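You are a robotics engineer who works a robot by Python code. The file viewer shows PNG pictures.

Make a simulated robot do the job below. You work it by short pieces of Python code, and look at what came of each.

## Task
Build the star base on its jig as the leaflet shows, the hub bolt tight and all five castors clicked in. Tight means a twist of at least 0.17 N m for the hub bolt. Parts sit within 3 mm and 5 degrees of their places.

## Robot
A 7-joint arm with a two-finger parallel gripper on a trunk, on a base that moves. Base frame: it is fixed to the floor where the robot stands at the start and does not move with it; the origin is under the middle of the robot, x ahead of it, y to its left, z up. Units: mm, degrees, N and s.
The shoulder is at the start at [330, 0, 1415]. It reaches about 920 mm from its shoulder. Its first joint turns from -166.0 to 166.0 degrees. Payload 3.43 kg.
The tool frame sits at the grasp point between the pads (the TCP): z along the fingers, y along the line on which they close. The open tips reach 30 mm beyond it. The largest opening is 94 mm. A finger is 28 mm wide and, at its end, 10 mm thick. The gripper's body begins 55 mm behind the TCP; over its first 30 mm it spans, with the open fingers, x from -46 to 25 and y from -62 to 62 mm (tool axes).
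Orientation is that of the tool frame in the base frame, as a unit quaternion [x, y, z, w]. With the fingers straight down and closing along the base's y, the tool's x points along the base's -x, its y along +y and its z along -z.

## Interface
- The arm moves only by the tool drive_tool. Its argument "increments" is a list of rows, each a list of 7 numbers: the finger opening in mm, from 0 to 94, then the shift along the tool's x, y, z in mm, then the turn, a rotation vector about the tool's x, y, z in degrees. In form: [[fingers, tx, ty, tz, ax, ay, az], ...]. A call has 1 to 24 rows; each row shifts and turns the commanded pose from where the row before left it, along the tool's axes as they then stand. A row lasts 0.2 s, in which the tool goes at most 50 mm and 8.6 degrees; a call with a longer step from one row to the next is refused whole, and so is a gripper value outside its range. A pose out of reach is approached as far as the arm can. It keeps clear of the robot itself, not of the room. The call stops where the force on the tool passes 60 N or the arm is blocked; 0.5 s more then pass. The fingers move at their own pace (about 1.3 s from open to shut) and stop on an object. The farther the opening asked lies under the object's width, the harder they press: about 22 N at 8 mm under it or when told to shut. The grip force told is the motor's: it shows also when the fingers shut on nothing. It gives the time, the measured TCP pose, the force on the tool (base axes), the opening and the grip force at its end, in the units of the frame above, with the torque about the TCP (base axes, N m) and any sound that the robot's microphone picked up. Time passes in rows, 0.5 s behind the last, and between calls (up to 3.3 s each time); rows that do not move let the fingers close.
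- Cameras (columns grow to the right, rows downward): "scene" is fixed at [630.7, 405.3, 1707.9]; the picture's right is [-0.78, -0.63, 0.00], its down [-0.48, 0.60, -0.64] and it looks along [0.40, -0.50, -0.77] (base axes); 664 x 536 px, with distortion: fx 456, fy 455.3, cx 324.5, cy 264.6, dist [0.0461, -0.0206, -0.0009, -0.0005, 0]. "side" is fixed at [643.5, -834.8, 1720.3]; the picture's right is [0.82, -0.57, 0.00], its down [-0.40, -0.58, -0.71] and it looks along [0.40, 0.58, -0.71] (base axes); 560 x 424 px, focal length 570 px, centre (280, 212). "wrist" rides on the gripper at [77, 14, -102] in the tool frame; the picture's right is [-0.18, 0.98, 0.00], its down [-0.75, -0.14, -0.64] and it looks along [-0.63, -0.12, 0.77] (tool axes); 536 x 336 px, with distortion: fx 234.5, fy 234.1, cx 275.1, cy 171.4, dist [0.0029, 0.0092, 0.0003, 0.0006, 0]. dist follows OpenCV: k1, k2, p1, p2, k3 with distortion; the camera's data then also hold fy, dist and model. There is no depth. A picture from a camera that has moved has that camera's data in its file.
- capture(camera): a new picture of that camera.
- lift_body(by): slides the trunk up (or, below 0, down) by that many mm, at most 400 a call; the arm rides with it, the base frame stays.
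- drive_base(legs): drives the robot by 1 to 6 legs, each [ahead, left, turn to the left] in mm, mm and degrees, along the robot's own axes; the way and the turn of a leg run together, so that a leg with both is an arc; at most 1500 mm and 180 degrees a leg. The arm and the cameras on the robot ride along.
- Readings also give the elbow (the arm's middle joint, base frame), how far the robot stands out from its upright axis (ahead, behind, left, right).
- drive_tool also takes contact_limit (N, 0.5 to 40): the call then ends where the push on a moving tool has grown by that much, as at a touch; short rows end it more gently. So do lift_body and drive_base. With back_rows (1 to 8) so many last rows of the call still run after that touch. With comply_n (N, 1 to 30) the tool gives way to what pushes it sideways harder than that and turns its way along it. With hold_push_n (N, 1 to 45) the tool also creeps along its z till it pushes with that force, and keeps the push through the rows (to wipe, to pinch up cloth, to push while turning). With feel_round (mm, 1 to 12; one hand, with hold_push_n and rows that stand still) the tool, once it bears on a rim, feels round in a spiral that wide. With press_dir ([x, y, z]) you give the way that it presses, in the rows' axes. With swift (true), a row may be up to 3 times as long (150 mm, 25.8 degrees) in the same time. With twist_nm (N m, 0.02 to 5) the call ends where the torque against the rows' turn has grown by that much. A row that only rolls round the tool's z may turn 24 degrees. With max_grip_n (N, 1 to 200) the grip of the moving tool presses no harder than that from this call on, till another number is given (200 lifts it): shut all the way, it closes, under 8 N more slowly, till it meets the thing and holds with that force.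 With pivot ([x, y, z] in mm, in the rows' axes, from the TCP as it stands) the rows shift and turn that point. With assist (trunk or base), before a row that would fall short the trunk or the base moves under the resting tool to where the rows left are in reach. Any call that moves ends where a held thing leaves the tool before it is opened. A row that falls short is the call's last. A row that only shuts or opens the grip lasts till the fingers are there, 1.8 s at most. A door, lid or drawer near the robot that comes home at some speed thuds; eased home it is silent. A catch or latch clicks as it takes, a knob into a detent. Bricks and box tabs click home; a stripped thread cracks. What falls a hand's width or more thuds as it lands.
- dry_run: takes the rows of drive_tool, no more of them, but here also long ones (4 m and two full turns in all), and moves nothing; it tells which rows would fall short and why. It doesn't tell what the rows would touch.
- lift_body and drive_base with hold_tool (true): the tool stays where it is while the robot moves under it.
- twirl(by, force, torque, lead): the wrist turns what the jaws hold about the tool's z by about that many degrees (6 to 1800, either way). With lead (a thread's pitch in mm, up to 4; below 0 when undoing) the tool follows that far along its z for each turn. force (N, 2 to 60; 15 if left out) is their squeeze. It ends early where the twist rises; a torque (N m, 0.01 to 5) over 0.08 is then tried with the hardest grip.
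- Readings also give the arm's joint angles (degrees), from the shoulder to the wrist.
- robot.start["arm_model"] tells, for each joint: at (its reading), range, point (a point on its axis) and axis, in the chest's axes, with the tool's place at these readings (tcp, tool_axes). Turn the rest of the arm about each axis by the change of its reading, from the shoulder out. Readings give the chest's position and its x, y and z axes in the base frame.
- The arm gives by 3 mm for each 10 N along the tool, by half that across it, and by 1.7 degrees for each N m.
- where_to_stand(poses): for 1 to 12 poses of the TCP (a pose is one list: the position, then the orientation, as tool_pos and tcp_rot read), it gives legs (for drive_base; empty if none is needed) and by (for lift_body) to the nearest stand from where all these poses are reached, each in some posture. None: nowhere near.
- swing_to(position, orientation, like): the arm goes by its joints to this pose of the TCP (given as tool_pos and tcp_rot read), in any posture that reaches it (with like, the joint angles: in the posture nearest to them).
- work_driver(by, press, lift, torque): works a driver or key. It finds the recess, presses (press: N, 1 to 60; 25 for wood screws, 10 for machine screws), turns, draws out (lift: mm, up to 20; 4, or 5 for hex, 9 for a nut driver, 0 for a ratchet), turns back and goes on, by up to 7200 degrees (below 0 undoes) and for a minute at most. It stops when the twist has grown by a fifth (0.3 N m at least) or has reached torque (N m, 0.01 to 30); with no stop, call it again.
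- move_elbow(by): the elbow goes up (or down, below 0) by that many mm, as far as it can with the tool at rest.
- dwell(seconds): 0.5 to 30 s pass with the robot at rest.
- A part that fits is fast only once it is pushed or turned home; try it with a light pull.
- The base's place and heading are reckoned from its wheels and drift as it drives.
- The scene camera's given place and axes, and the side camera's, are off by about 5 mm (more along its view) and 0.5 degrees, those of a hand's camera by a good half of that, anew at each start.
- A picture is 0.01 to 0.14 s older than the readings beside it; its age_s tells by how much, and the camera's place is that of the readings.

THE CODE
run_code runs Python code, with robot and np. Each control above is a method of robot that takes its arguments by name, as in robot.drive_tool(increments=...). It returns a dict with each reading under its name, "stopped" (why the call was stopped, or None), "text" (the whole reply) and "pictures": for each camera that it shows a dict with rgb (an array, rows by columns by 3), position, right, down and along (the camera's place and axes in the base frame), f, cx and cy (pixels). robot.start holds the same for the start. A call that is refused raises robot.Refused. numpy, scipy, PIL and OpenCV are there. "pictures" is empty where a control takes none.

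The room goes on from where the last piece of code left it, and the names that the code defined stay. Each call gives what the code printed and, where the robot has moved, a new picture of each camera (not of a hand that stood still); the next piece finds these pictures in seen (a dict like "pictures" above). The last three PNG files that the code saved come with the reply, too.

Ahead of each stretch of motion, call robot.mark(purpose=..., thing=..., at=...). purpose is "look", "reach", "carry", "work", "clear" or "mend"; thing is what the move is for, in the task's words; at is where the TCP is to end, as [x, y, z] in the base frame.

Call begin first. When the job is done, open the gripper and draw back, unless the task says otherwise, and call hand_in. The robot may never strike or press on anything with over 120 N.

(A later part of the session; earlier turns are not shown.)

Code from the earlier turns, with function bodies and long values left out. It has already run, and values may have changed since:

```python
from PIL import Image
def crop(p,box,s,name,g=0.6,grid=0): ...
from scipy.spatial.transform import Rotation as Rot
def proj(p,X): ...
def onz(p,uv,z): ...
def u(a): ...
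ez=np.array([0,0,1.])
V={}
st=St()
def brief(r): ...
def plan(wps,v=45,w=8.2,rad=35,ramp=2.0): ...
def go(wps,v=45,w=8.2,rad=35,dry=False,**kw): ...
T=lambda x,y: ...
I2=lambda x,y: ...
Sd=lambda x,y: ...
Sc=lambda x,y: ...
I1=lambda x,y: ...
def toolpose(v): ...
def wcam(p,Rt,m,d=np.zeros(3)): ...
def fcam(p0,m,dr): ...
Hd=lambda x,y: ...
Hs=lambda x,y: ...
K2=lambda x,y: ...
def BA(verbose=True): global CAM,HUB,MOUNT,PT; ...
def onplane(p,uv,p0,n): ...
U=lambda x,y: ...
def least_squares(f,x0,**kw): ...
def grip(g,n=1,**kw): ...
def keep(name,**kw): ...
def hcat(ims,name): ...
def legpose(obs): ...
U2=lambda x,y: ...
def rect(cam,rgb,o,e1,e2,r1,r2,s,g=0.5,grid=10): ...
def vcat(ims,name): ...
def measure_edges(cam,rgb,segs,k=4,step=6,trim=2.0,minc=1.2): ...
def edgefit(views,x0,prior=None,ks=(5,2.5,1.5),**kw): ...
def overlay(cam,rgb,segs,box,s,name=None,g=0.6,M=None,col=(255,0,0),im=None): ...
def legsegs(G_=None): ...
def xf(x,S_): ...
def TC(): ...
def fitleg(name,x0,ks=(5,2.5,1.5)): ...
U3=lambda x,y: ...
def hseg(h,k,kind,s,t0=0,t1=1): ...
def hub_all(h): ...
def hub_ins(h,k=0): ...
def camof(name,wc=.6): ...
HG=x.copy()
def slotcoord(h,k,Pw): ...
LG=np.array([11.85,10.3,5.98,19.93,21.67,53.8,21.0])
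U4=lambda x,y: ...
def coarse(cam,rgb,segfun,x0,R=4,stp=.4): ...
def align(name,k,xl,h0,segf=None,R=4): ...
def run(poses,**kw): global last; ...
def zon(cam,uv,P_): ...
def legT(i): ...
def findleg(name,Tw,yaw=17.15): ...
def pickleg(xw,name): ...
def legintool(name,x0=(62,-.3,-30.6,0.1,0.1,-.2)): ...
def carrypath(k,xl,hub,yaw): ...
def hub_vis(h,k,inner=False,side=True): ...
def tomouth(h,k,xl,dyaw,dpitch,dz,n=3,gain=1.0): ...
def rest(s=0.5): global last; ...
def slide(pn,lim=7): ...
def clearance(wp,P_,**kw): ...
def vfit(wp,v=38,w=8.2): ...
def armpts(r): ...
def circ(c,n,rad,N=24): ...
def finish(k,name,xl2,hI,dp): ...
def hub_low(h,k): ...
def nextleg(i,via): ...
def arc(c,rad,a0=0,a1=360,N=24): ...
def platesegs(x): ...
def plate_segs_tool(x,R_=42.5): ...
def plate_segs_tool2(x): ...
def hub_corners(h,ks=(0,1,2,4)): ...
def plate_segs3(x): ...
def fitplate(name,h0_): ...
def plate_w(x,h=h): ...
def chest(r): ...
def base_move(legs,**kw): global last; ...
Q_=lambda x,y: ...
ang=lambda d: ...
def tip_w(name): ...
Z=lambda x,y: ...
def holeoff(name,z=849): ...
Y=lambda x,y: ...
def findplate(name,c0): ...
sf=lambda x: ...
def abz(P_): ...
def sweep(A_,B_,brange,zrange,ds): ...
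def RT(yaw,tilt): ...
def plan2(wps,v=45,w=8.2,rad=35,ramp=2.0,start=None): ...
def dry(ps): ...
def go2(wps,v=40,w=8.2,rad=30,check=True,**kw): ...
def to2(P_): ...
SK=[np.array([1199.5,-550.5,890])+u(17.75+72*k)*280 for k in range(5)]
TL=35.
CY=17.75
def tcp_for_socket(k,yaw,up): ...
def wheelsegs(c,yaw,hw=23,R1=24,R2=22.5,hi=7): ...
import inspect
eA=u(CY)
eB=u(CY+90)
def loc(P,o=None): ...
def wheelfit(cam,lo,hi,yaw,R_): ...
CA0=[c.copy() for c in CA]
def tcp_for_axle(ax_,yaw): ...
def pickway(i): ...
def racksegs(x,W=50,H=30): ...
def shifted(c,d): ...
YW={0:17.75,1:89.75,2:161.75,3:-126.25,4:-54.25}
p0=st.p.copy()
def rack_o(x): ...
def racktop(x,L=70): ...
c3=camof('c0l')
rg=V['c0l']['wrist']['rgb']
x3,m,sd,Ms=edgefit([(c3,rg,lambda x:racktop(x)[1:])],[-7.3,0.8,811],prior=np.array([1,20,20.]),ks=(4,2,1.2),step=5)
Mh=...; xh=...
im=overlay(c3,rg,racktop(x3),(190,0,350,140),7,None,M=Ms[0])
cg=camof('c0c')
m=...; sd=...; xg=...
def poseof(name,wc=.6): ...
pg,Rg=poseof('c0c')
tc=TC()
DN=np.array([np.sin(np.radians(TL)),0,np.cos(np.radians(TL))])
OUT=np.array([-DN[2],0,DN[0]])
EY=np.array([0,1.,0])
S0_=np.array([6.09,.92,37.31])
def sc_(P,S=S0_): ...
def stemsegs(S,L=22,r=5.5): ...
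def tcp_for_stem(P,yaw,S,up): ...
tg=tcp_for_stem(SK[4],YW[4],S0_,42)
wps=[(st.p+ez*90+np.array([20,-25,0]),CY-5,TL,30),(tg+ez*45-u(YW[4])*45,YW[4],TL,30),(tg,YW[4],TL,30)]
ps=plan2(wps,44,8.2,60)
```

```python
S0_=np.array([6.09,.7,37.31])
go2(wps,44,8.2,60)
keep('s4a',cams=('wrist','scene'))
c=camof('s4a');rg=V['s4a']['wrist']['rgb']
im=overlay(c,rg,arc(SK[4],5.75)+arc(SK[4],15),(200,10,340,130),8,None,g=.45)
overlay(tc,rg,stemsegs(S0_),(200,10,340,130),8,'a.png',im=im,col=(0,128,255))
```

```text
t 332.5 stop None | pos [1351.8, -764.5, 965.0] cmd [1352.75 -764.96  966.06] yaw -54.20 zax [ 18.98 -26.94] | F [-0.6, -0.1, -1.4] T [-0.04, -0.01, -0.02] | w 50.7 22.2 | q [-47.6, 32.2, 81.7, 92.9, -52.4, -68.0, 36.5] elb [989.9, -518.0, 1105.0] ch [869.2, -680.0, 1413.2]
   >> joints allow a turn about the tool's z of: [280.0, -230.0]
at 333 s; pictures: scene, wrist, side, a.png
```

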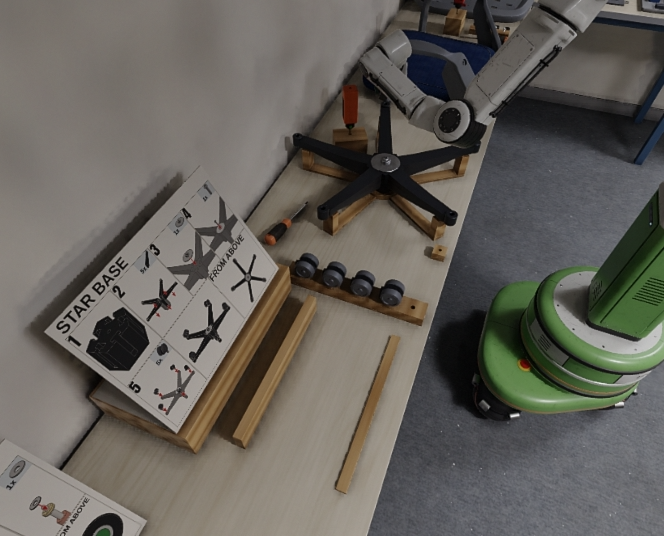

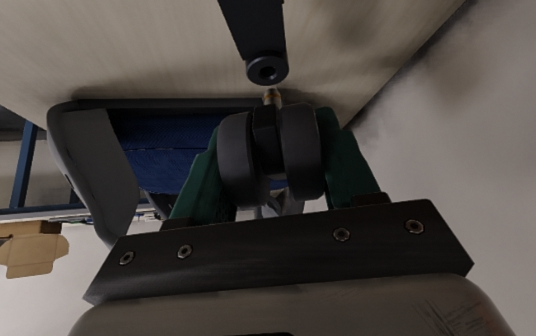

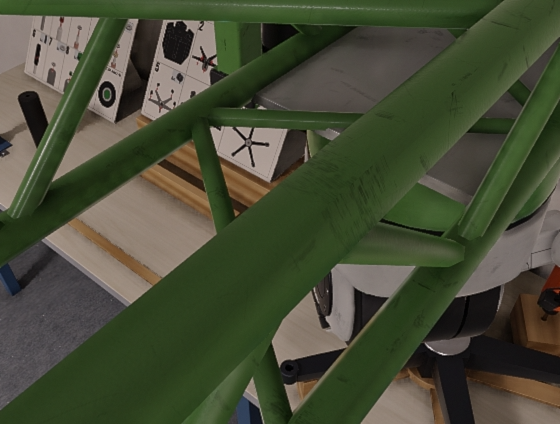

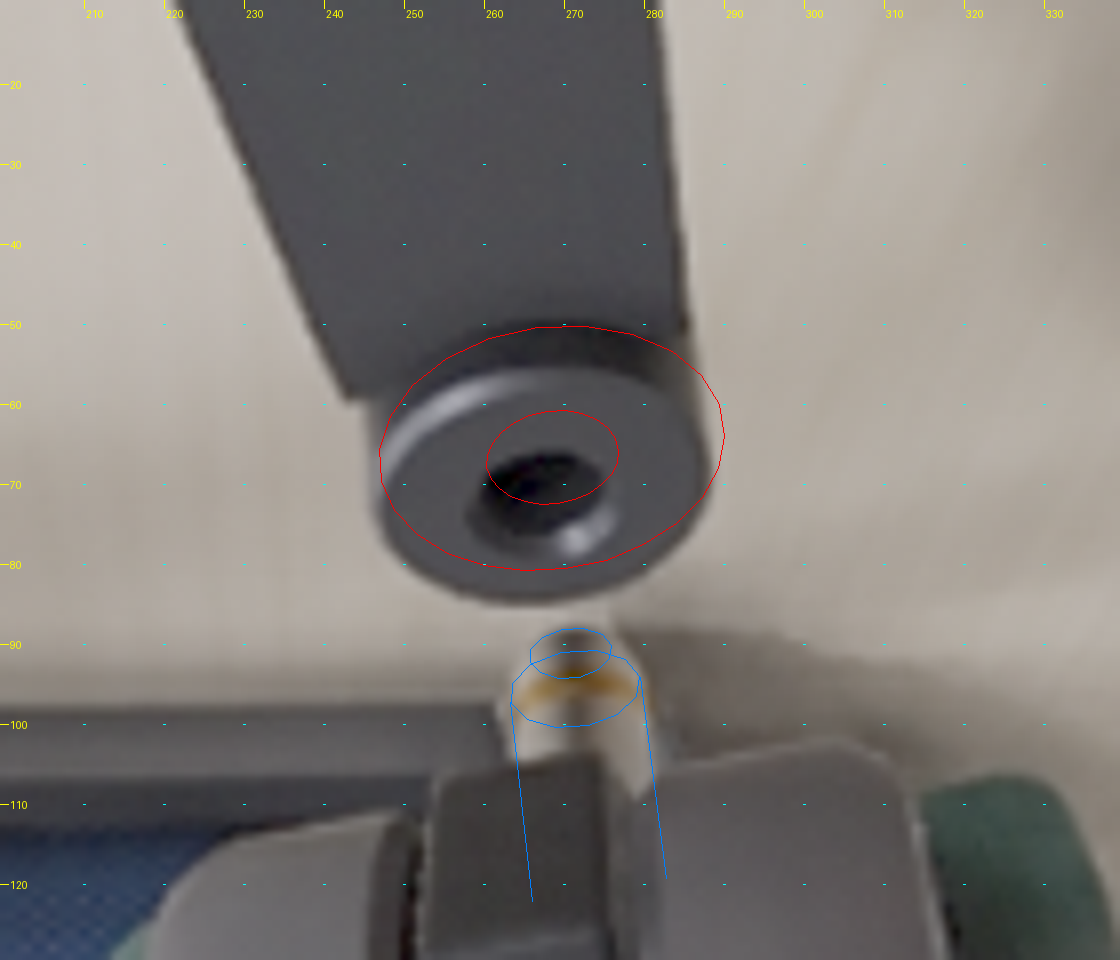

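```python
print(LG,HG)
names=list(V.keys());names=names[names.index('drv0'):]
for nm in names:
    if 'wrist' not in V[nm]: continue
    c_=camof(nm);out=[]
    for k in range(5):
        d=SK[k]-c_['position']
        if d@c_['along']>0:
            q=proj(c_,[SK[k]])[0]
            if 5<q[0]<531 and 5<q[1]<331: out.append((k,q.round(0).tolist(),int(np.linalg.norm(d)),int(np.degrees(np.arccos(-d[2]/np.linalg.norm(d))))))
    print(nm,out)
def bosssegs(x,yaw):
    c=np.array(x[:3]);r=x[3] if len(x)>3 else 15
    return arc(c,r,yaw-90,yaw+90,12)+arc(c,r,yaw+125,yaw+235,7)
for r_ in (14.5,15):
    x,m,sd,Ms=edgefit([(c,rg,lambda x:bosssegs([*x,r_],YW[4]))],SK[4]+u(YW[4])*5-u(YW[4]+90)*1.5,prior=np.array([20,20,20.]),ks=(3,1.5,1),step=3,trim=.3)
    d=x-[1199.5,-550.5,0];print(r_,x,d@u(YW[4]),d@u(YW[4]+90),m,sd)
overlay(c,rg,bosssegs(x,YW[4]),(235,40,300,95),16,'a.png',g=.4,M=Ms[0])
```

```text
[11.85 10.3   5.98 19.93 21.67 53.8  21.  ] [1199.28 -550.26  869.21   17.13   45.92   26.09   37.07   12.31    6.41]
drv0 [(4, [204.0, 147.0], 359, 37)]
drv1 [(4, [174.0, 204.0], 279, 51)]
drv2 [(4, [174.0, 203.0], 280, 51)]
drv3 [(4, [196.0, 155.0], 343, 39)]
bolt0 [(0, [487.0, 272.0], 646, 69), (2, [258.0, 129.0], 260, 30), (3, [212.0, 271.0], 510, 63), (4, [333.0, 310.0], 690, 70)]
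bolt1 [(0, [492.0, 276.0], 641, 70), (2, [258.0, 132.0], 250, 30), (3, [211.0, 275.0], 503, 64), (4, [334.0, 313.0], 685, 71)]
bolt2 [(0, [493.0, 277.0], 641, 70), (2, [259.0, 132.0], 249, 30), (3, [212.0, 275.0], 502, 64), (4, [335.0, 314.0], 684, 71)]
bolt3 [(0, [494.0, 278.0], 641, 70), (2, [260.0, 133.0], 247, 30), (3, [212.0, 276.0], 501, 64), (4, [335.0, 315.0], 684, 71)]
bolt4 [(0, [491.0, 274.0], 644, 70), (2, [260.0, 130.0], 254, 30), (3, [213.0, 273.0], 505, 64), (4, [334.0, 312.0], 686, 71)]
bolt5 [(0, [498.0, 280.0], 640, 71), (2, [262.0, 135.0], 242, 31), (3, [212.0, 279.0], 498, 65), (4, [336.0, 317.0], 682, 72)]
bolt6 [(0, [496.0, 281.0], 640, 71), (2, [260.0, 136.0], 243, 31), (3, [211.0, 280.0], 499, 65), (4, [335.0, 317.0], 683, 72)]
bolt7 [(2, [297.0, 135.0], 242, 31), (3, [368.0, 274.0], 497, 65)]
bolt8 [(2, [296.0, 130.0], 248, 30), (3, [367.0, 270.0], 499, 64)]
bolt9 [(2, [297.0, 135.0], 243, 31), (3, [368.0, 274.0], 498, 65)]
bolt10 [(2, [297.0, 130.0], 248, 30), (3, [367.0, 270.0], 500, 64)]
ret0 [(4, [193.0, 162.0], 331, 41)]
bh [(2, [288.0, 257.0], 148, 60)]
bg [(2, [290.0, 297.0], 137, 68)]
bl [(2, [287.0, 242.0], 152, 56)]
bo0 [(3, [115.0, 263.0], 369, 65), (4, [367.0, 281.0], 382, 66)]
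bo1 [(3, [113.0, 265.0], 371, 66), (4, [365.0, 283.0], 381, 66)]
bo2 [(3, [102.0, 282.0], 362, 69), (4, [370.0, 299.0], 372, 70)]
bo3 [(3, [102.0, 287.0], 361, 70), (4, [372.0, 304.0], 372, 70)]
bo4 [(3, [101.0, 287.0], 361, 70), (4, [372.0, 304.0], 372, 70)]
drv4 [(4, [195.0, 157.0], 338, 40)]
drv5 [(4, [174.0, 204.0], 281, 51)]
sc0 [(0, [464.0, 128.0], 429, 46), (3, [85.0, 127.0], 429, 46), (4, [274.0, 216.0], 463, 50)]
sc1 [(0, [466.0, 130.0], 427, 47), (3, [83.0, 128.0], 425, 47), (4, [275.0, 218.0], 461, 51)]
sc2 [(0, [468.0, 133.0], 423, 48), (3, [78.0, 129.0], 420, 47), (4, [273.0, 220.0], 456, 51)]
sc3 [(0, [471.0, 139.0], 415, 49), (3, [71.0, 132.0], 413, 48), (4, [272.0, 225.0], 449, 52)]
sc4 [(0, [464.0, 133.0], 426, 47), (3, [79.0, 126.0], 424, 47), (4, [272.0, 218.0], 459, 51)]
ret1 [(4, [192.0, 162.0], 331, 41)]
c0h [(0, [162.0, 235.0], 793, 87), (1, [224.0, 221.0], 498, 85)]
c0g [(0, [153.0, 253.0], 762, 90), (1, [219.0, 247.0], 463, 90)]
c0c [(0, [153.0, 253.0], 762, 90), (1, [219.0, 247.0], 463, 90)]
c0l [(0, [154.0, 233.0], 763, 86), (1, [218.0, 218.0], 464, 84)]
s4a [(4, [269.0, 67.0], 178, 50)]
14.5 [1359.77 -774.52  897.24] 275.4497956251268 -0.8114871700717323 0.10866061924064375 [0.23 0.39 0.36]
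15 [1362.01 -778.44  893.67] 279.9377427550084 -1.2847311398468202 0.07377152694222108 [0.24 0.4  0.37]
at 333 s; pictures: a.png
```

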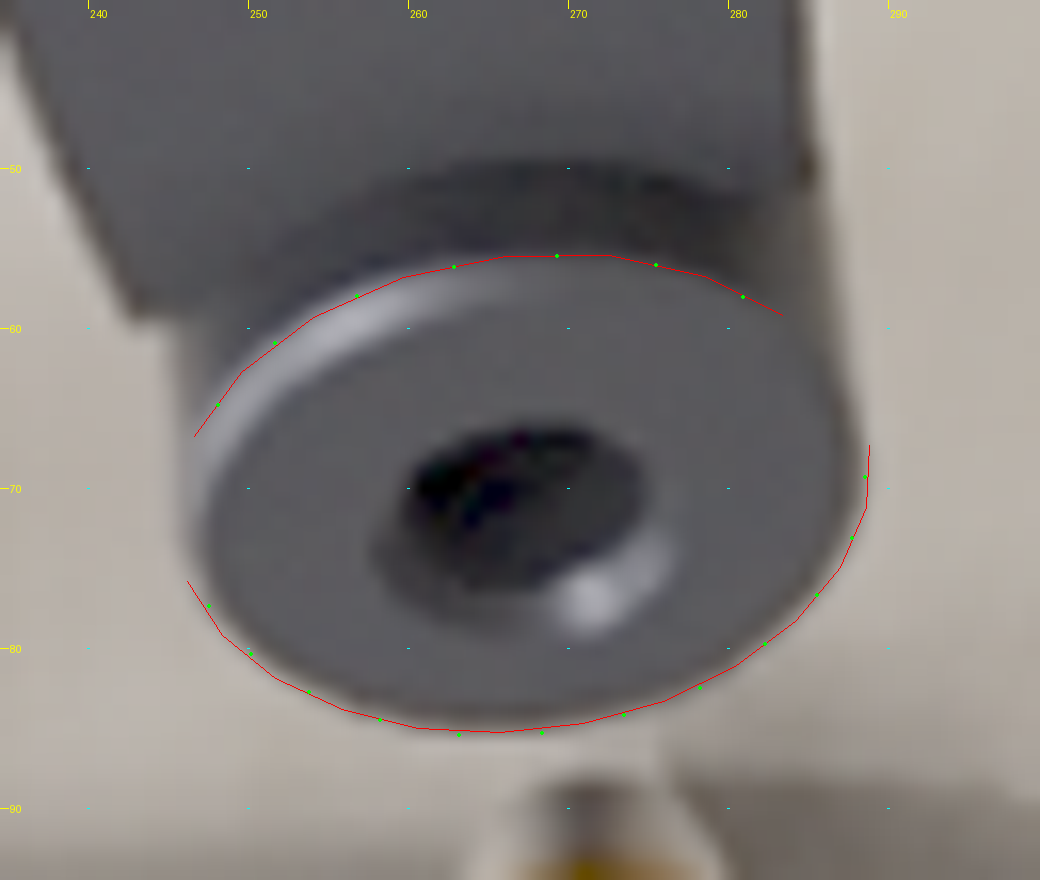

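```python
x4=x.copy();ims=[];views=[]
for nm in('drv1','drv5','ret1','drv3','bo0','sc4'):
    c_=camof(nm);q=proj(c_,[x4])[0].astype(int);box=(q[0]-25,q[1]-25,q[0]+25,q[1]+25)
    ims.append(overlay(c_,V[nm]['wrist']['rgb'],arc(x4,15),box,8,None,g=.45))
    d=x4-c_['position'];print(nm,np.degrees(np.arctan2(d[1],d[0])))
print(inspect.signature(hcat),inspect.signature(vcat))
W_=Image.new('RGB',(1200,800))
for i,im in enumerate(ims):W_.paste(im,((i%3)*400,(i//3)*400))
W_.save('a.png')
```

```text
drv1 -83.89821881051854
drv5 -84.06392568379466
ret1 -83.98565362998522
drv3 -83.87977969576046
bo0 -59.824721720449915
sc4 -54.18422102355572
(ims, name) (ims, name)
at 333 s; pictures: a.png
```

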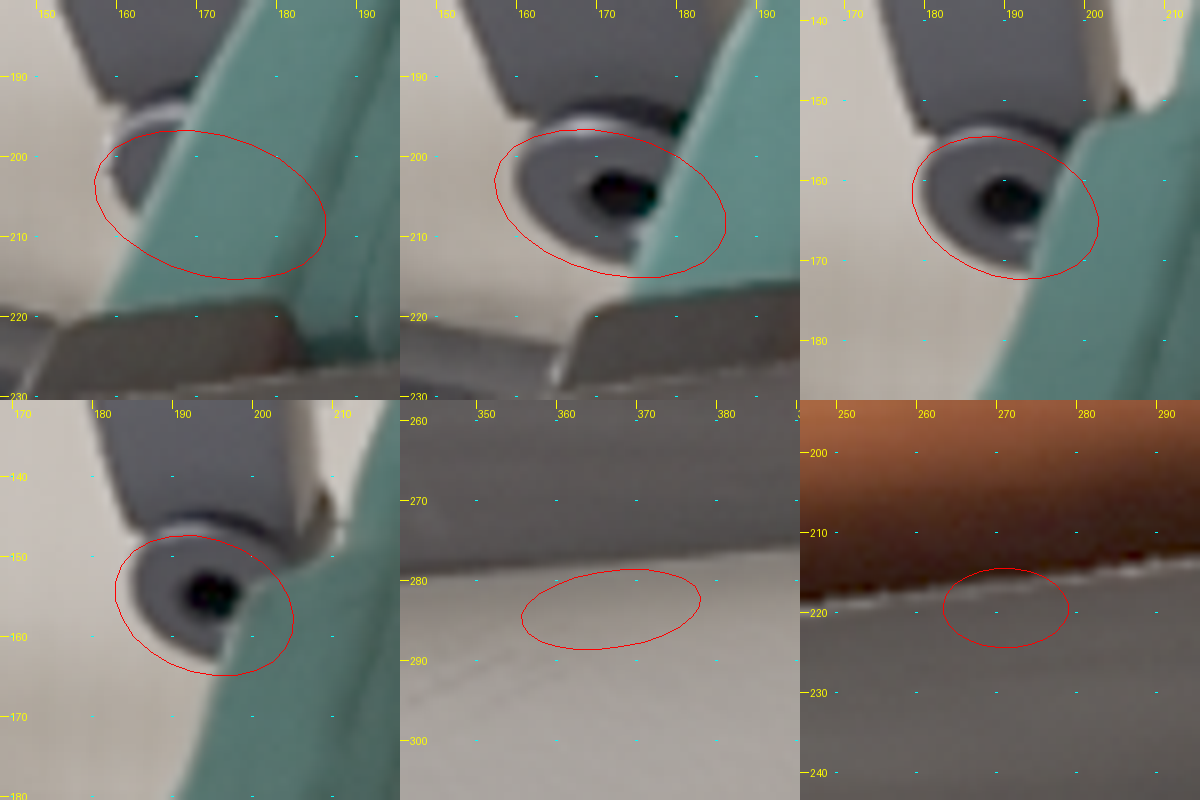

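```python
HB=np.array([1199.5,-550.5,0])
def pol(x,k):d=np.array(x[:3])-HB;return np.array([d@u(YW[k]),d@u(YW[k]+90),*x[2:]]).round(2)
def part(x): return arc(x[:3],x[3],-84-135,-84-10,8)+arc(x[:3],x[3],-84+165,-84+225,4)
for nm in('drv5','ret1','drv3','ret0','drv4'):
    c_=camof(nm)
    x,m,sd,Ms=edgefit([(c,rg,lambda x:bosssegs(x,YW[4])),(c_,V[nm]['wrist']['rgb'],part)],[*(x4-u(YW[4])*2+ez*1.6),14.8],prior=np.array([20,20,20.,3]),ks=(3,1.5,1),step=3,trim=.3)
    print(nm,pol(x,4),m,sd)
# socket 2 seen from many distances
ims=[]
for nm in('bh','bg','bl','bolt0','bolt5','bolt10'):
    c_=camof(nm);P_=SK[2]+ez*4;q=proj(c_,[P_])[0].astype(int);box=(q[0]-40,q[1]-40,q[0]+40,q[1]+40)
    ims.append(overlay(c_,V[nm]['wrist']['rgb'],arc(P_,15),box,5,None,g=.45))
W_=Image.new('RGB',(1200,800))
for i,im in enumerate(ims):W_.paste(im,((i%3)*400,(i//3)*400))
W_.save('a.png')
ims=[]
for nm,k in(('sc0',0),('sc4',0),('c0h',1),('sc0',3),('sc4',3),('c0l',1)):
    c_=camof(nm);P_=SK[k]+ez*4;q=proj(c_,[P_])[0].astype(int);box=(q[0]-20,q[1]-20,q[0]+20,q[1]+20)
    ims.append(overlay(c_,V[nm]['wrist']['rgb'],arc(P_,15),box,10,None,g=.45))
W_=Image.new('RGB',(1200,800))
for i,im in enumerate(ims):W_.paste(im,((i%3)*400,(i//3)*400))
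W_.save('b.png')
```

```text
drv5 [287.61  -2.11 887.51  15.8 ] 0.13677925969371235 [0.21 0.43 0.37 0.09]
ret1 [279.13  -1.14 894.25  14.85] 0.14621823249161434 [0.21 0.4  0.37 0.08]
drv3 [280.78  -1.42 892.98  15.08] 0.08745285558344432 [0.25 0.46 0.42 0.09]
ret0 [273.26  -0.59 899.    14.27] 0.10642965938389289 [0.3  0.53 0.5  0.09]
drv4 [279.44  -1.24 894.04  14.93] 0.09310020446889959 [0.22 0.41 0.38 0.08]
at 333 s; pictures: a.png, b.png
```

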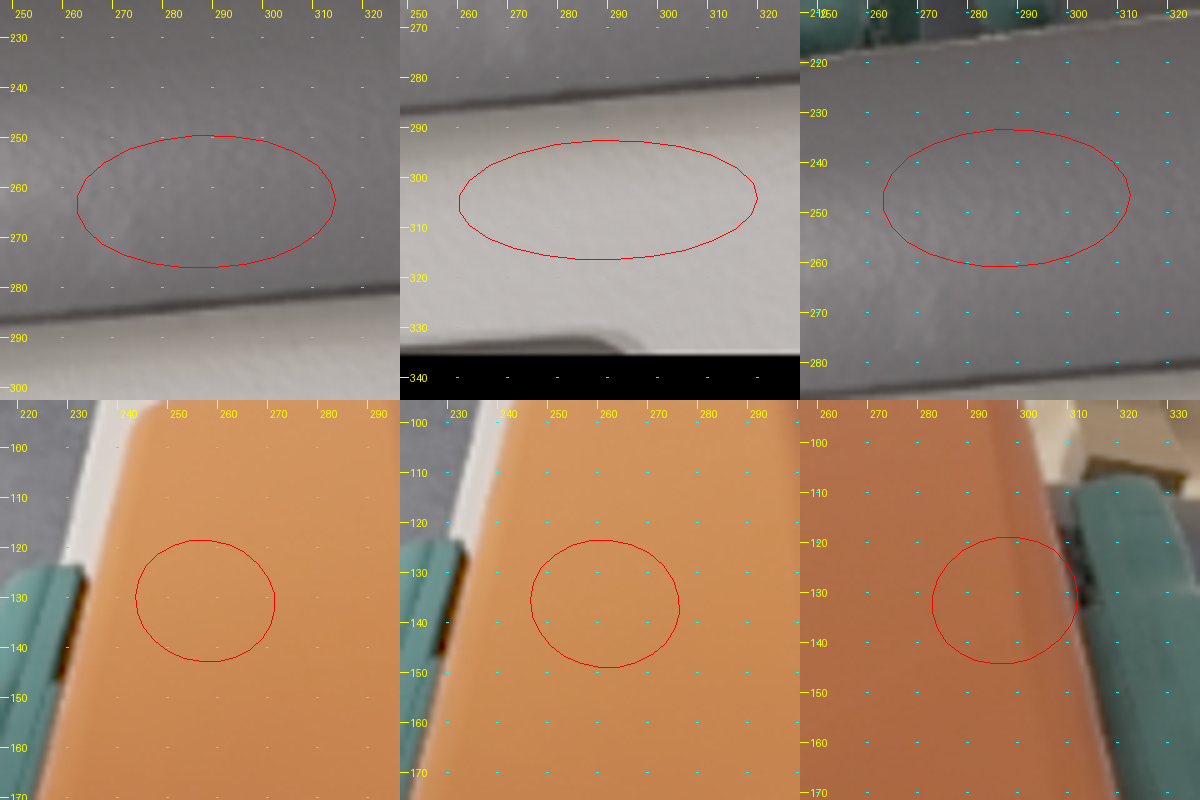

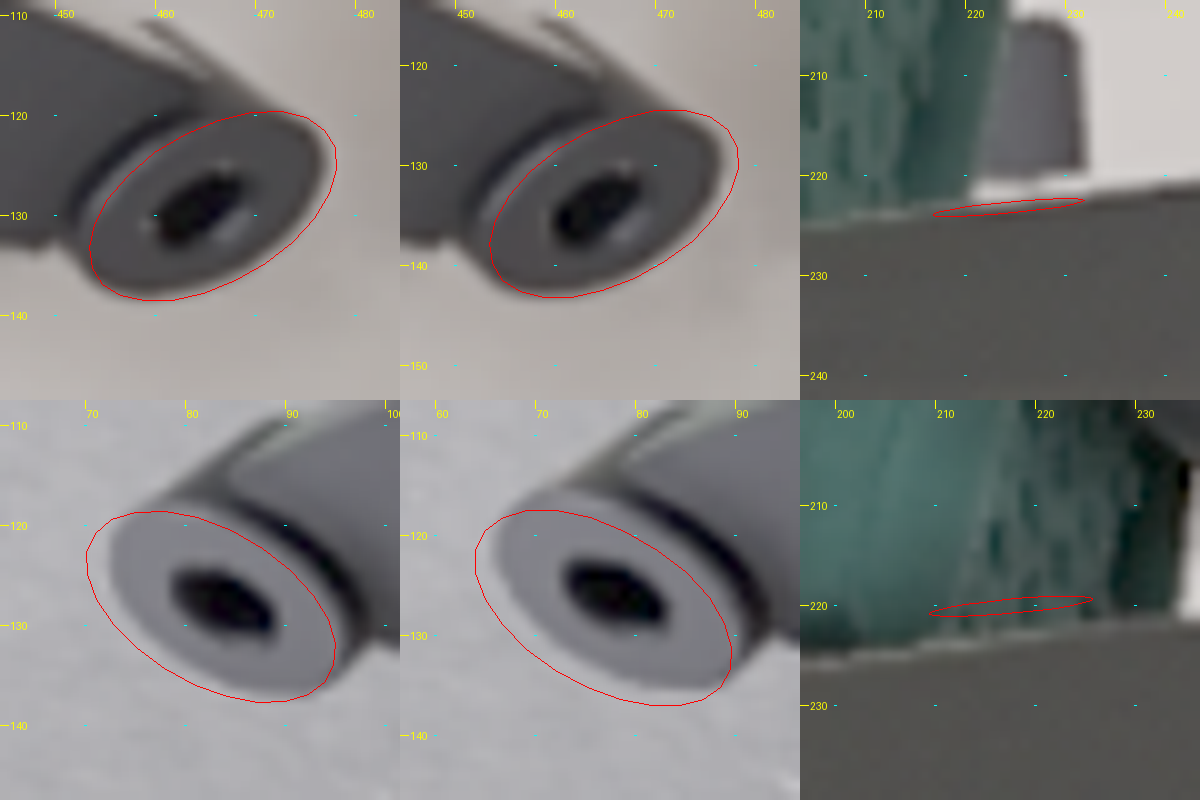

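```python
def fitsock(nm,k,S,show=True,x0=None):
    c_=camof(nm);rg_=V[nm]['wrist']['rgb'];y=YW[k]
    x0=SK[k]+ez*3.7 if x0 is None else x0
    x,m,sd,Ms=edgefit([(c_,rg_,lambda x:bosssegs([*x,14.97],y))],x0,prior=np.array([20,20,20.]),ks=(4,3,1.5,1),step=3,trim=.3)
    p,R=poseof(nm);tip=p+R.apply(S+DN*22);d=x-tip
    print('socket',pol(x,k),'res %.2f'%m,'| socket-tip: out %.2f side %.2f z %.2f'%(d@u(y),d@u(y+90),d[2]))
    if show:
        im=overlay(c_,rg_,bosssegs(x,y),(225,40,315,120),11,None,g=.45,M=Ms[0]);overlay(tc,rg_,stemsegs(S),(225,40,315,120),11,'a.png',im=im,col=(0,128,255))
    return x,d
x,d=fitsock('s4a',4,S0_,False)
p0=st.p.copy();dd=d*[.85,.85,0]
run([(p0+dd*.6-ez*5,st.R,30),(p0+dd-ez*10,st.R,30)])
keep('s4b',cams=('wrist',));x,d=fitsock('s4b',4,S0_,x0=x)
```

```text
socket [279.78  -1.28 893.77] res 0.10 | socket-tip: out 0.08 side -0.86 z -15.81
t 333.4 stop None | pos [1351.4, -767.1, 956.2] cmd [1352.2  -765.44  956.06] yaw -54.12 zax [ 18.89 -26.87] | F [-0.1, 0.1, -0.3] T [-0.03, -0.01, 0.0] | w 50.7 22.0 | q [-47.7, 31.4, 82.1, 91.8, -52.0, -67.0, 37.4] elb [989.3, -517.5, 1099.3] ch [869.2, -680.0, 1413.2]
   >> joints allow a turn about the tool's z of: [280.0, -230.0]
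socket [279.55  -0.71 893.47] res 0.09 | socket-tip: out -0.81 side 0.95 z -6.42
at 333 s; pictures: scene, wrist, side, a.png
```

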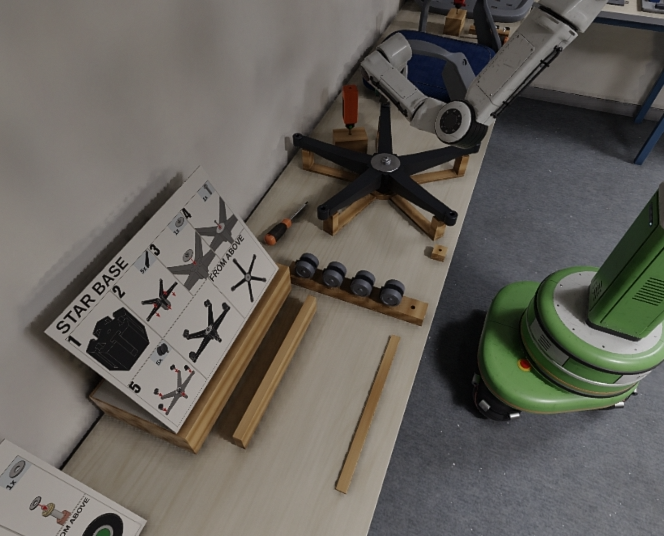

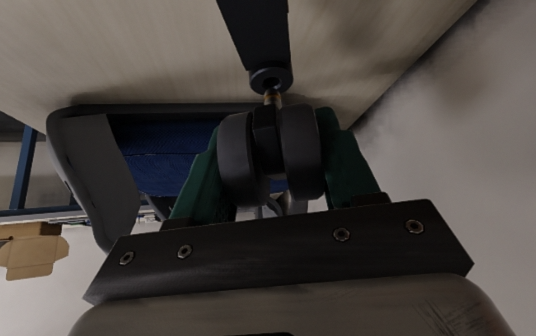

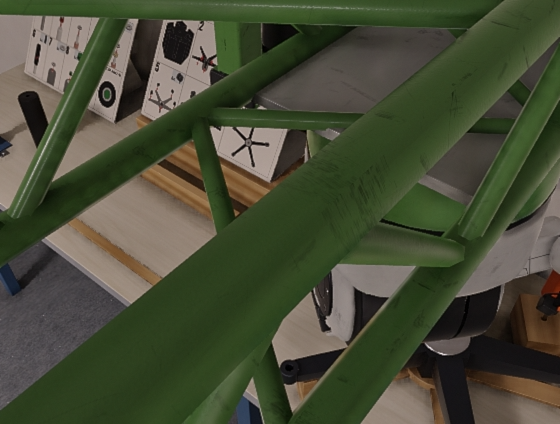

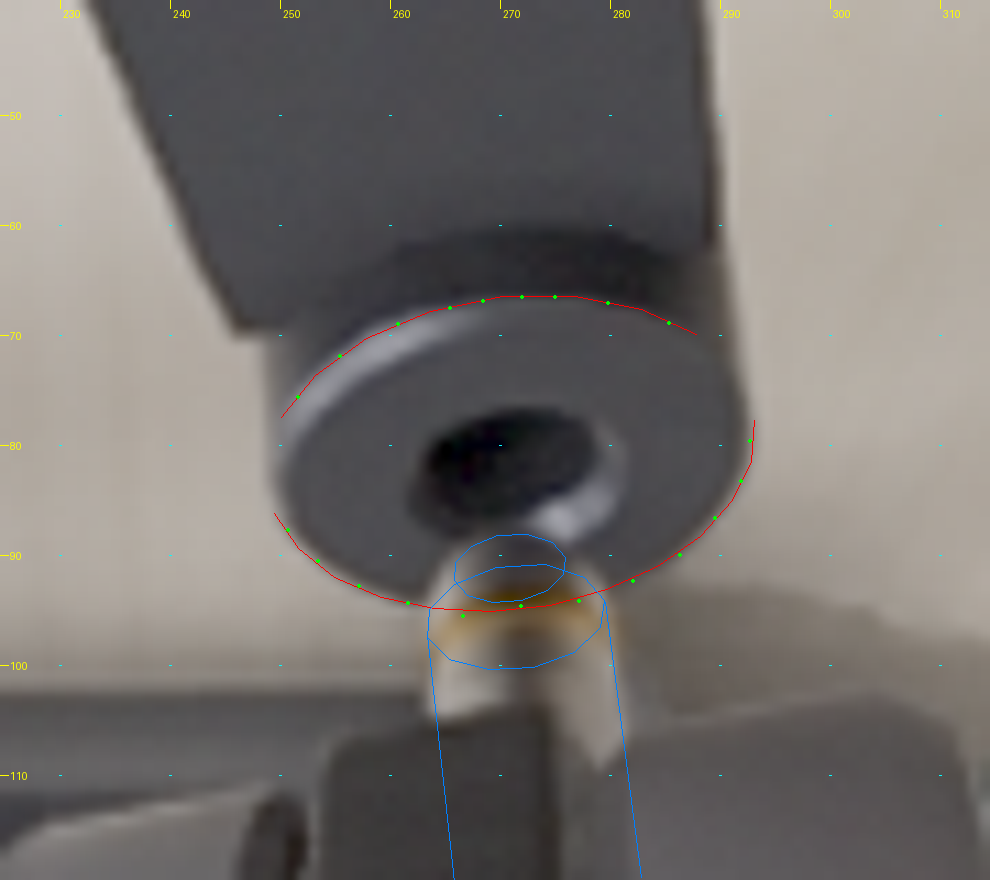

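```python
p0=st.p.copy();dd=d*[.5,.5,0];zs=p0[2]+d[2]+.8-22;print('seated z',zs)
run([(p0+dd-ez*z,st.R,30) for z in(4,8,12,16,19,22,25,27,29)],contact_limit=7)
keep('s4c',cams=('wrist',));crop(V['s4c']['wrist'],(200,50,350,220),6,'a.png',g=.45,grid=10)
```

```text
seated z 928.4339681125969
t 334.8 stop stopped in row 5: the force on the tool changed by as much as was asked; the commanded pose now lies on the row's line, as far along as the tool got | pos [1351.6, -764.8, 947.1] cmd [1352.35 -764.83  947.1 ] yaw -54.26 zax [ 19.13 -26.88] | F [1.1, -0.5, 1.9] T [-0.02, -0.02, 0.04] | w 50.7 22.5 | q [-47.9, 30.9, 82.3, 90.6, -51.9, -66.1, 38.7] elb [987.9, -521.9, 1097.2] ch [869.2, -680.0, 1413.2]
   >> joints allow a turn about the tool's z of: [280.0, -230.0]
   >> stopped in row 5: the force on the tool changed by as much as was asked; the commanded pose now lies on the row's line, as far along as the tool got
at 335 s; pictures: scene, wrist, side, a.png
```

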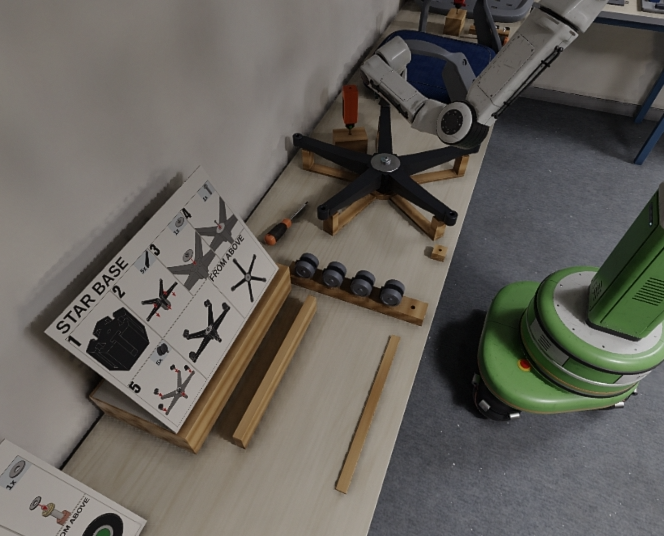

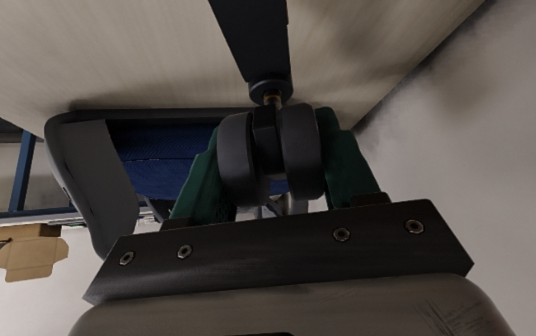

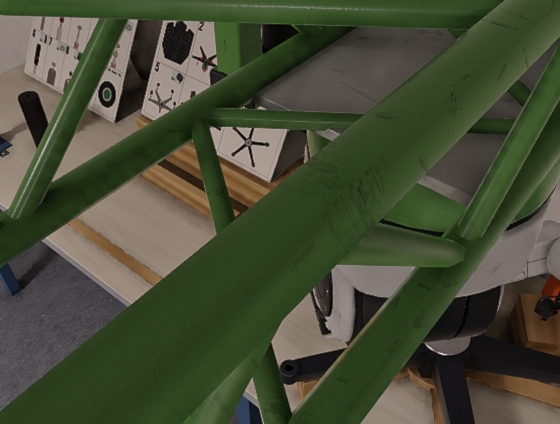

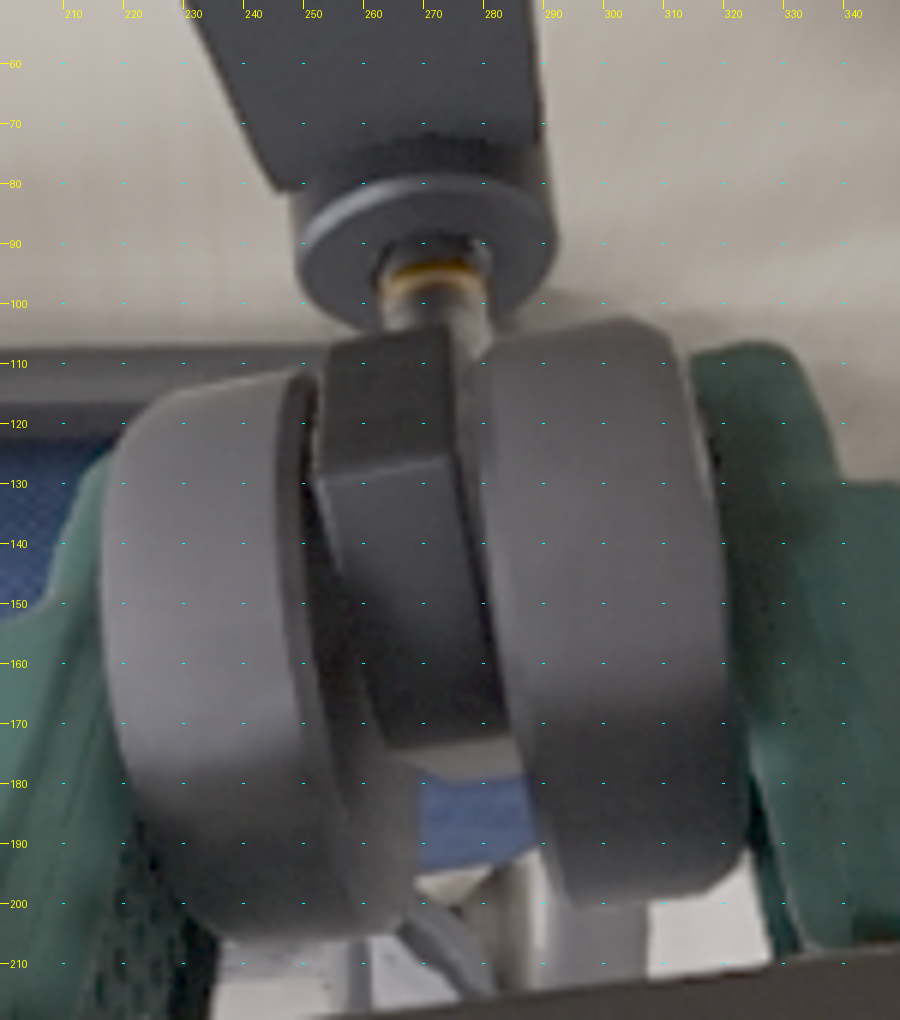

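```python
def bosssegs2(x,yaw):
    c=np.array(x[:3]);r=14.97
    return arc(c,r,yaw-90,yaw-45,3)+arc(c,r,yaw+60,yaw+90,2)+arc(c,r,yaw+125,yaw+235,7)
def fitsock(nm,k,S,show=True,x0=None,near=False,prior=(20,20,20.)):
    c_=camof(nm);rg_=V[nm]['wrist']['rgb'];y=YW[k]
    x0=SK[k]+ez*3.7 if x0 is None else x0
    sf_=(lambda x:bosssegs2(x,y)) if near else (lambda x:bosssegs([*x,14.97],y))
    x,m,sd,Ms=edgefit([(c_,rg_,sf_)],x0,prior=np.array(prior),ks=(4,3,1.5,1),step=3,trim=.3)
    p,R=poseof(nm);tip=p+R.apply(S+DN*22);d=x-tip
    print('socket',pol(x,k),'res %.2f'%m,'| socket-tip: out %.2f side %.2f z %.2f'%(d@u(y),d@u(y+90),d[2]))
    if show:
        im=overlay(c_,rg_,sf_(x),(225,50,315,130),11,None,g=.45,M=Ms[0]);overlay(tc,rg_,stemsegs(S),(225,50,315,130),11,'a.png',im=im,col=(0,128,255))
    return x,d
xx,d=fitsock('s4c',4,S0_,x0=x,near=True)
hcat([crop(V[n]['wrist'],(250,75,295,115),13,None,g=.45,grid=5) for n in('s4b','s4c')],'b.png')
```

```text
socket [279.9   -1.26 892.26] res 0.02 | socket-tip: out 0.19 side -0.28 z 1.24
at 335 s; pictures: a.png, b.png
```

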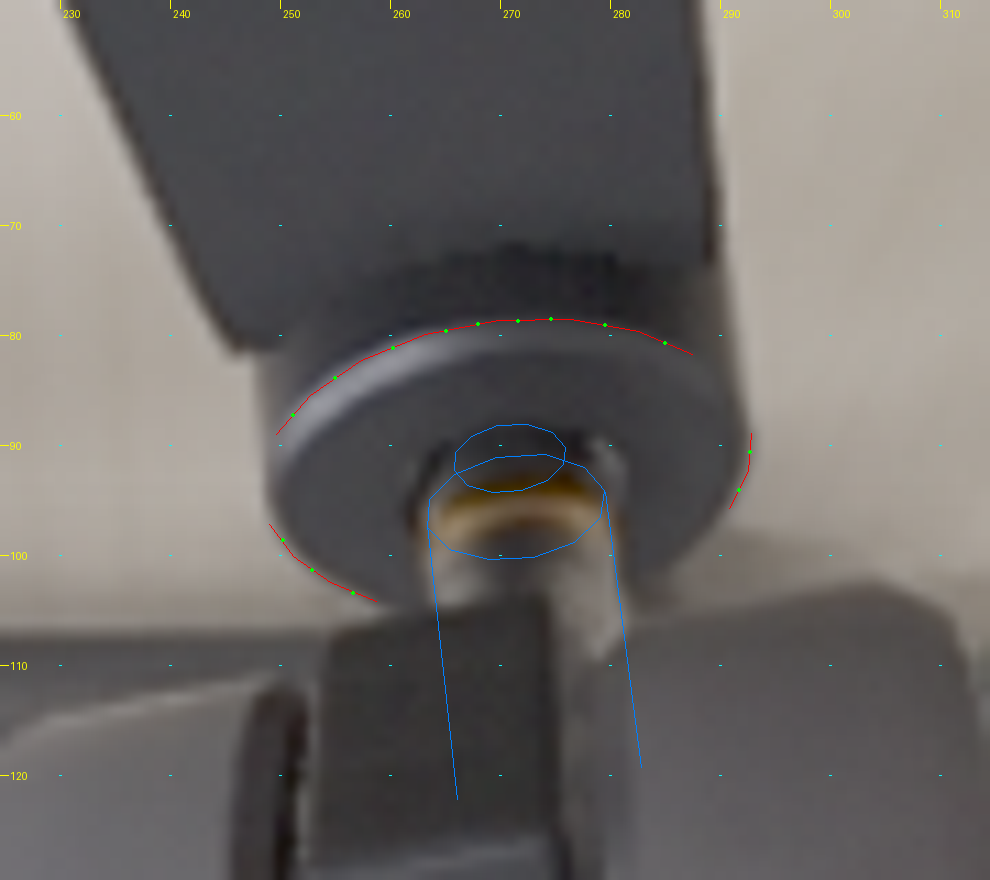

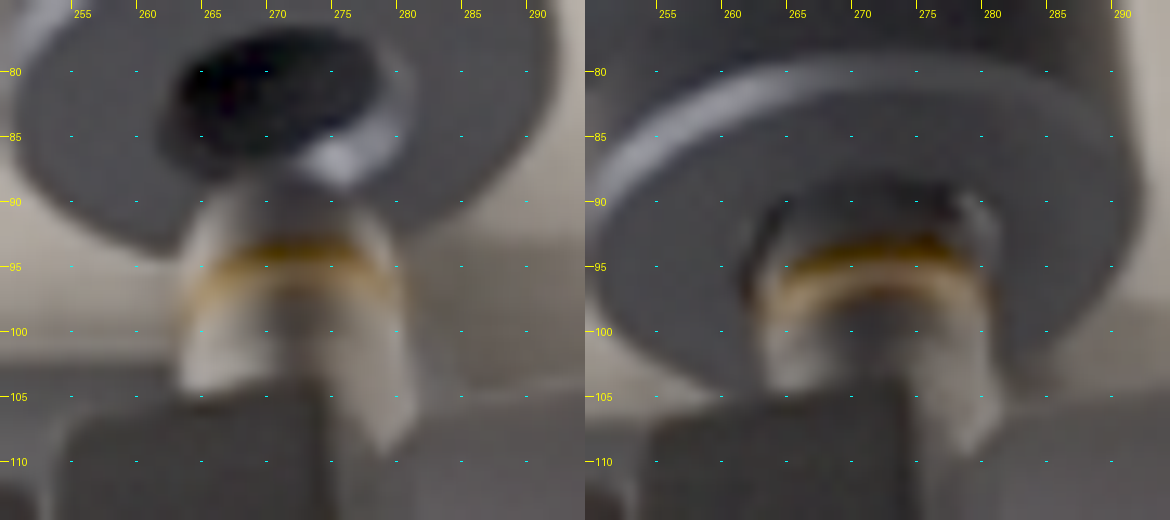

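```python
def mf(s=1.5,y=None):
    r=rest(s);y=st.yaw if y is None else y;F=np.array(r['mean force']);T=np.array(r['wrist_torque'])
    print('F out %.2f side %.2f up %.2f'%(F@u(y),F@u(y+90),F[2]),'T out %.3f side %.3f z %.3f'%(T@u(y),T@u(y+90),T[2]));return F
mf(2.0)
```

```text
t 336.8 stop None | pos [1351.5, -764.8, 947.1] cmd [1352.35 -764.83  947.1 ] yaw -54.26 zax [ 19.13 -26.88] | F [0.88, 0.03, 1.18] T [-0.04, -0.07, 0.03] | w 50.7 22.0 | q [-47.9, 30.8, 82.3, 90.6, -51.9, -66.1, 38.7] elb [988.0, -520.8, 1096.9] ch [869.1, -680.0, 1413.3]
F out 0.49 side 0.73 up 1.18 T out 0.033 side -0.073 z 0.030
at 337 s; pictures: scene, wrist, side
```

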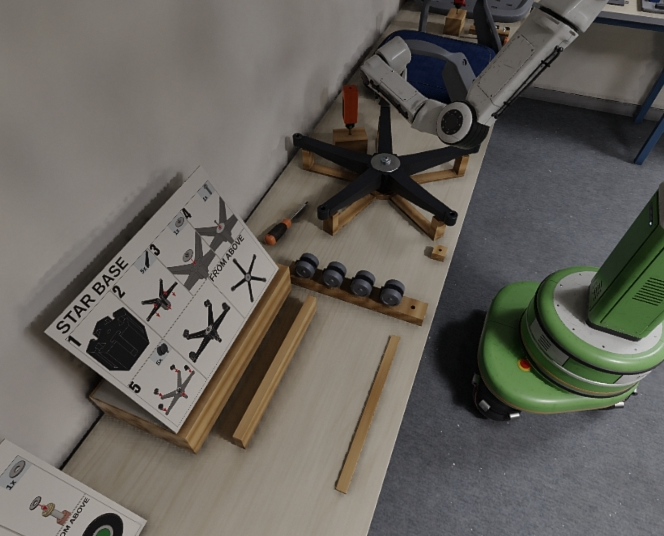

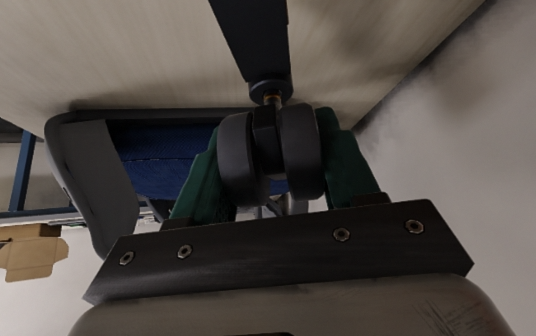

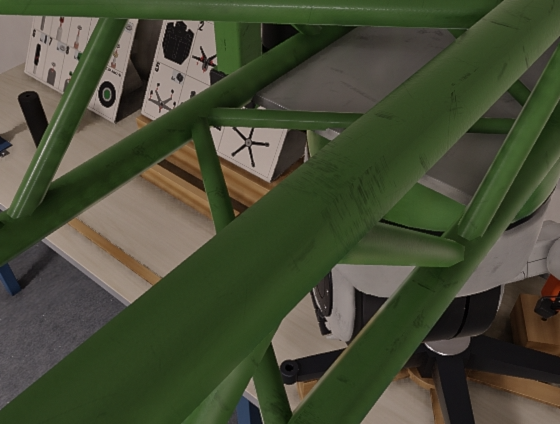

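```python
y=YW[4];p0=st.p.copy()
run([(p0+u(y)*.7-ez*.3,st.R,30),(p0+u(y)*1.4+u(y+90)*.1-ez*.7,st.R,30)],contact_limit=5)
mf(1.0)
keep('s4d',cams=('wrist',));xx,d=fitsock('s4d',4,S0_,x0=x,near=True)
hcat([crop(V[n]['wrist'],(250,75,295,115),13,None,g=.45,grid=5) for n in('s4c','s4d')],'b.png')
```

```text
t 337.6 stop None | pos [1352.9, -766.2, 947.2] cmd [1353.25 -765.91  946.4 ] yaw -54.22 zax [ 19.07 -26.97] | F [-1.3, 0.1, 5.2] T [0.03, 0.05, -0.03] | w 50.7 22.4 | q [-47.4, 31.0, 82.0, 90.3, -52.0, -66.1, 38.5] elb [988.1, -519.5, 1101.3] ch [868.9, -680.0, 1413.3]
   >> joints allow a turn about the tool's z of: [280.0, -230.0]
t 338.6 stop None | pos [1353.0, -766.2, 947.1] cmd [1353.25 -765.91  946.4 ] yaw -54.22 zax [ 19.07 -26.97] | F [-1.37, 1.01, 3.39] T [-0.01, 0.04, -0.01] | w 50.7 22.1 | q [-47.4, 31.0, 82.0, 90.3, -52.0, -66.1, 38.6] elb [988.1, -519.5, 1101.3] ch [869.0, -680.0, 1413.3]
F out -1.62 side -0.52 up 3.39 T out -0.038 side 0.015 z -0.010
socket [280.37  -1.09 891.89] res 0.02 | socket-tip: out -0.89 side -0.56 z 1.22
at 339 s; pictures: scene, wrist, side, a.png, b.png
```

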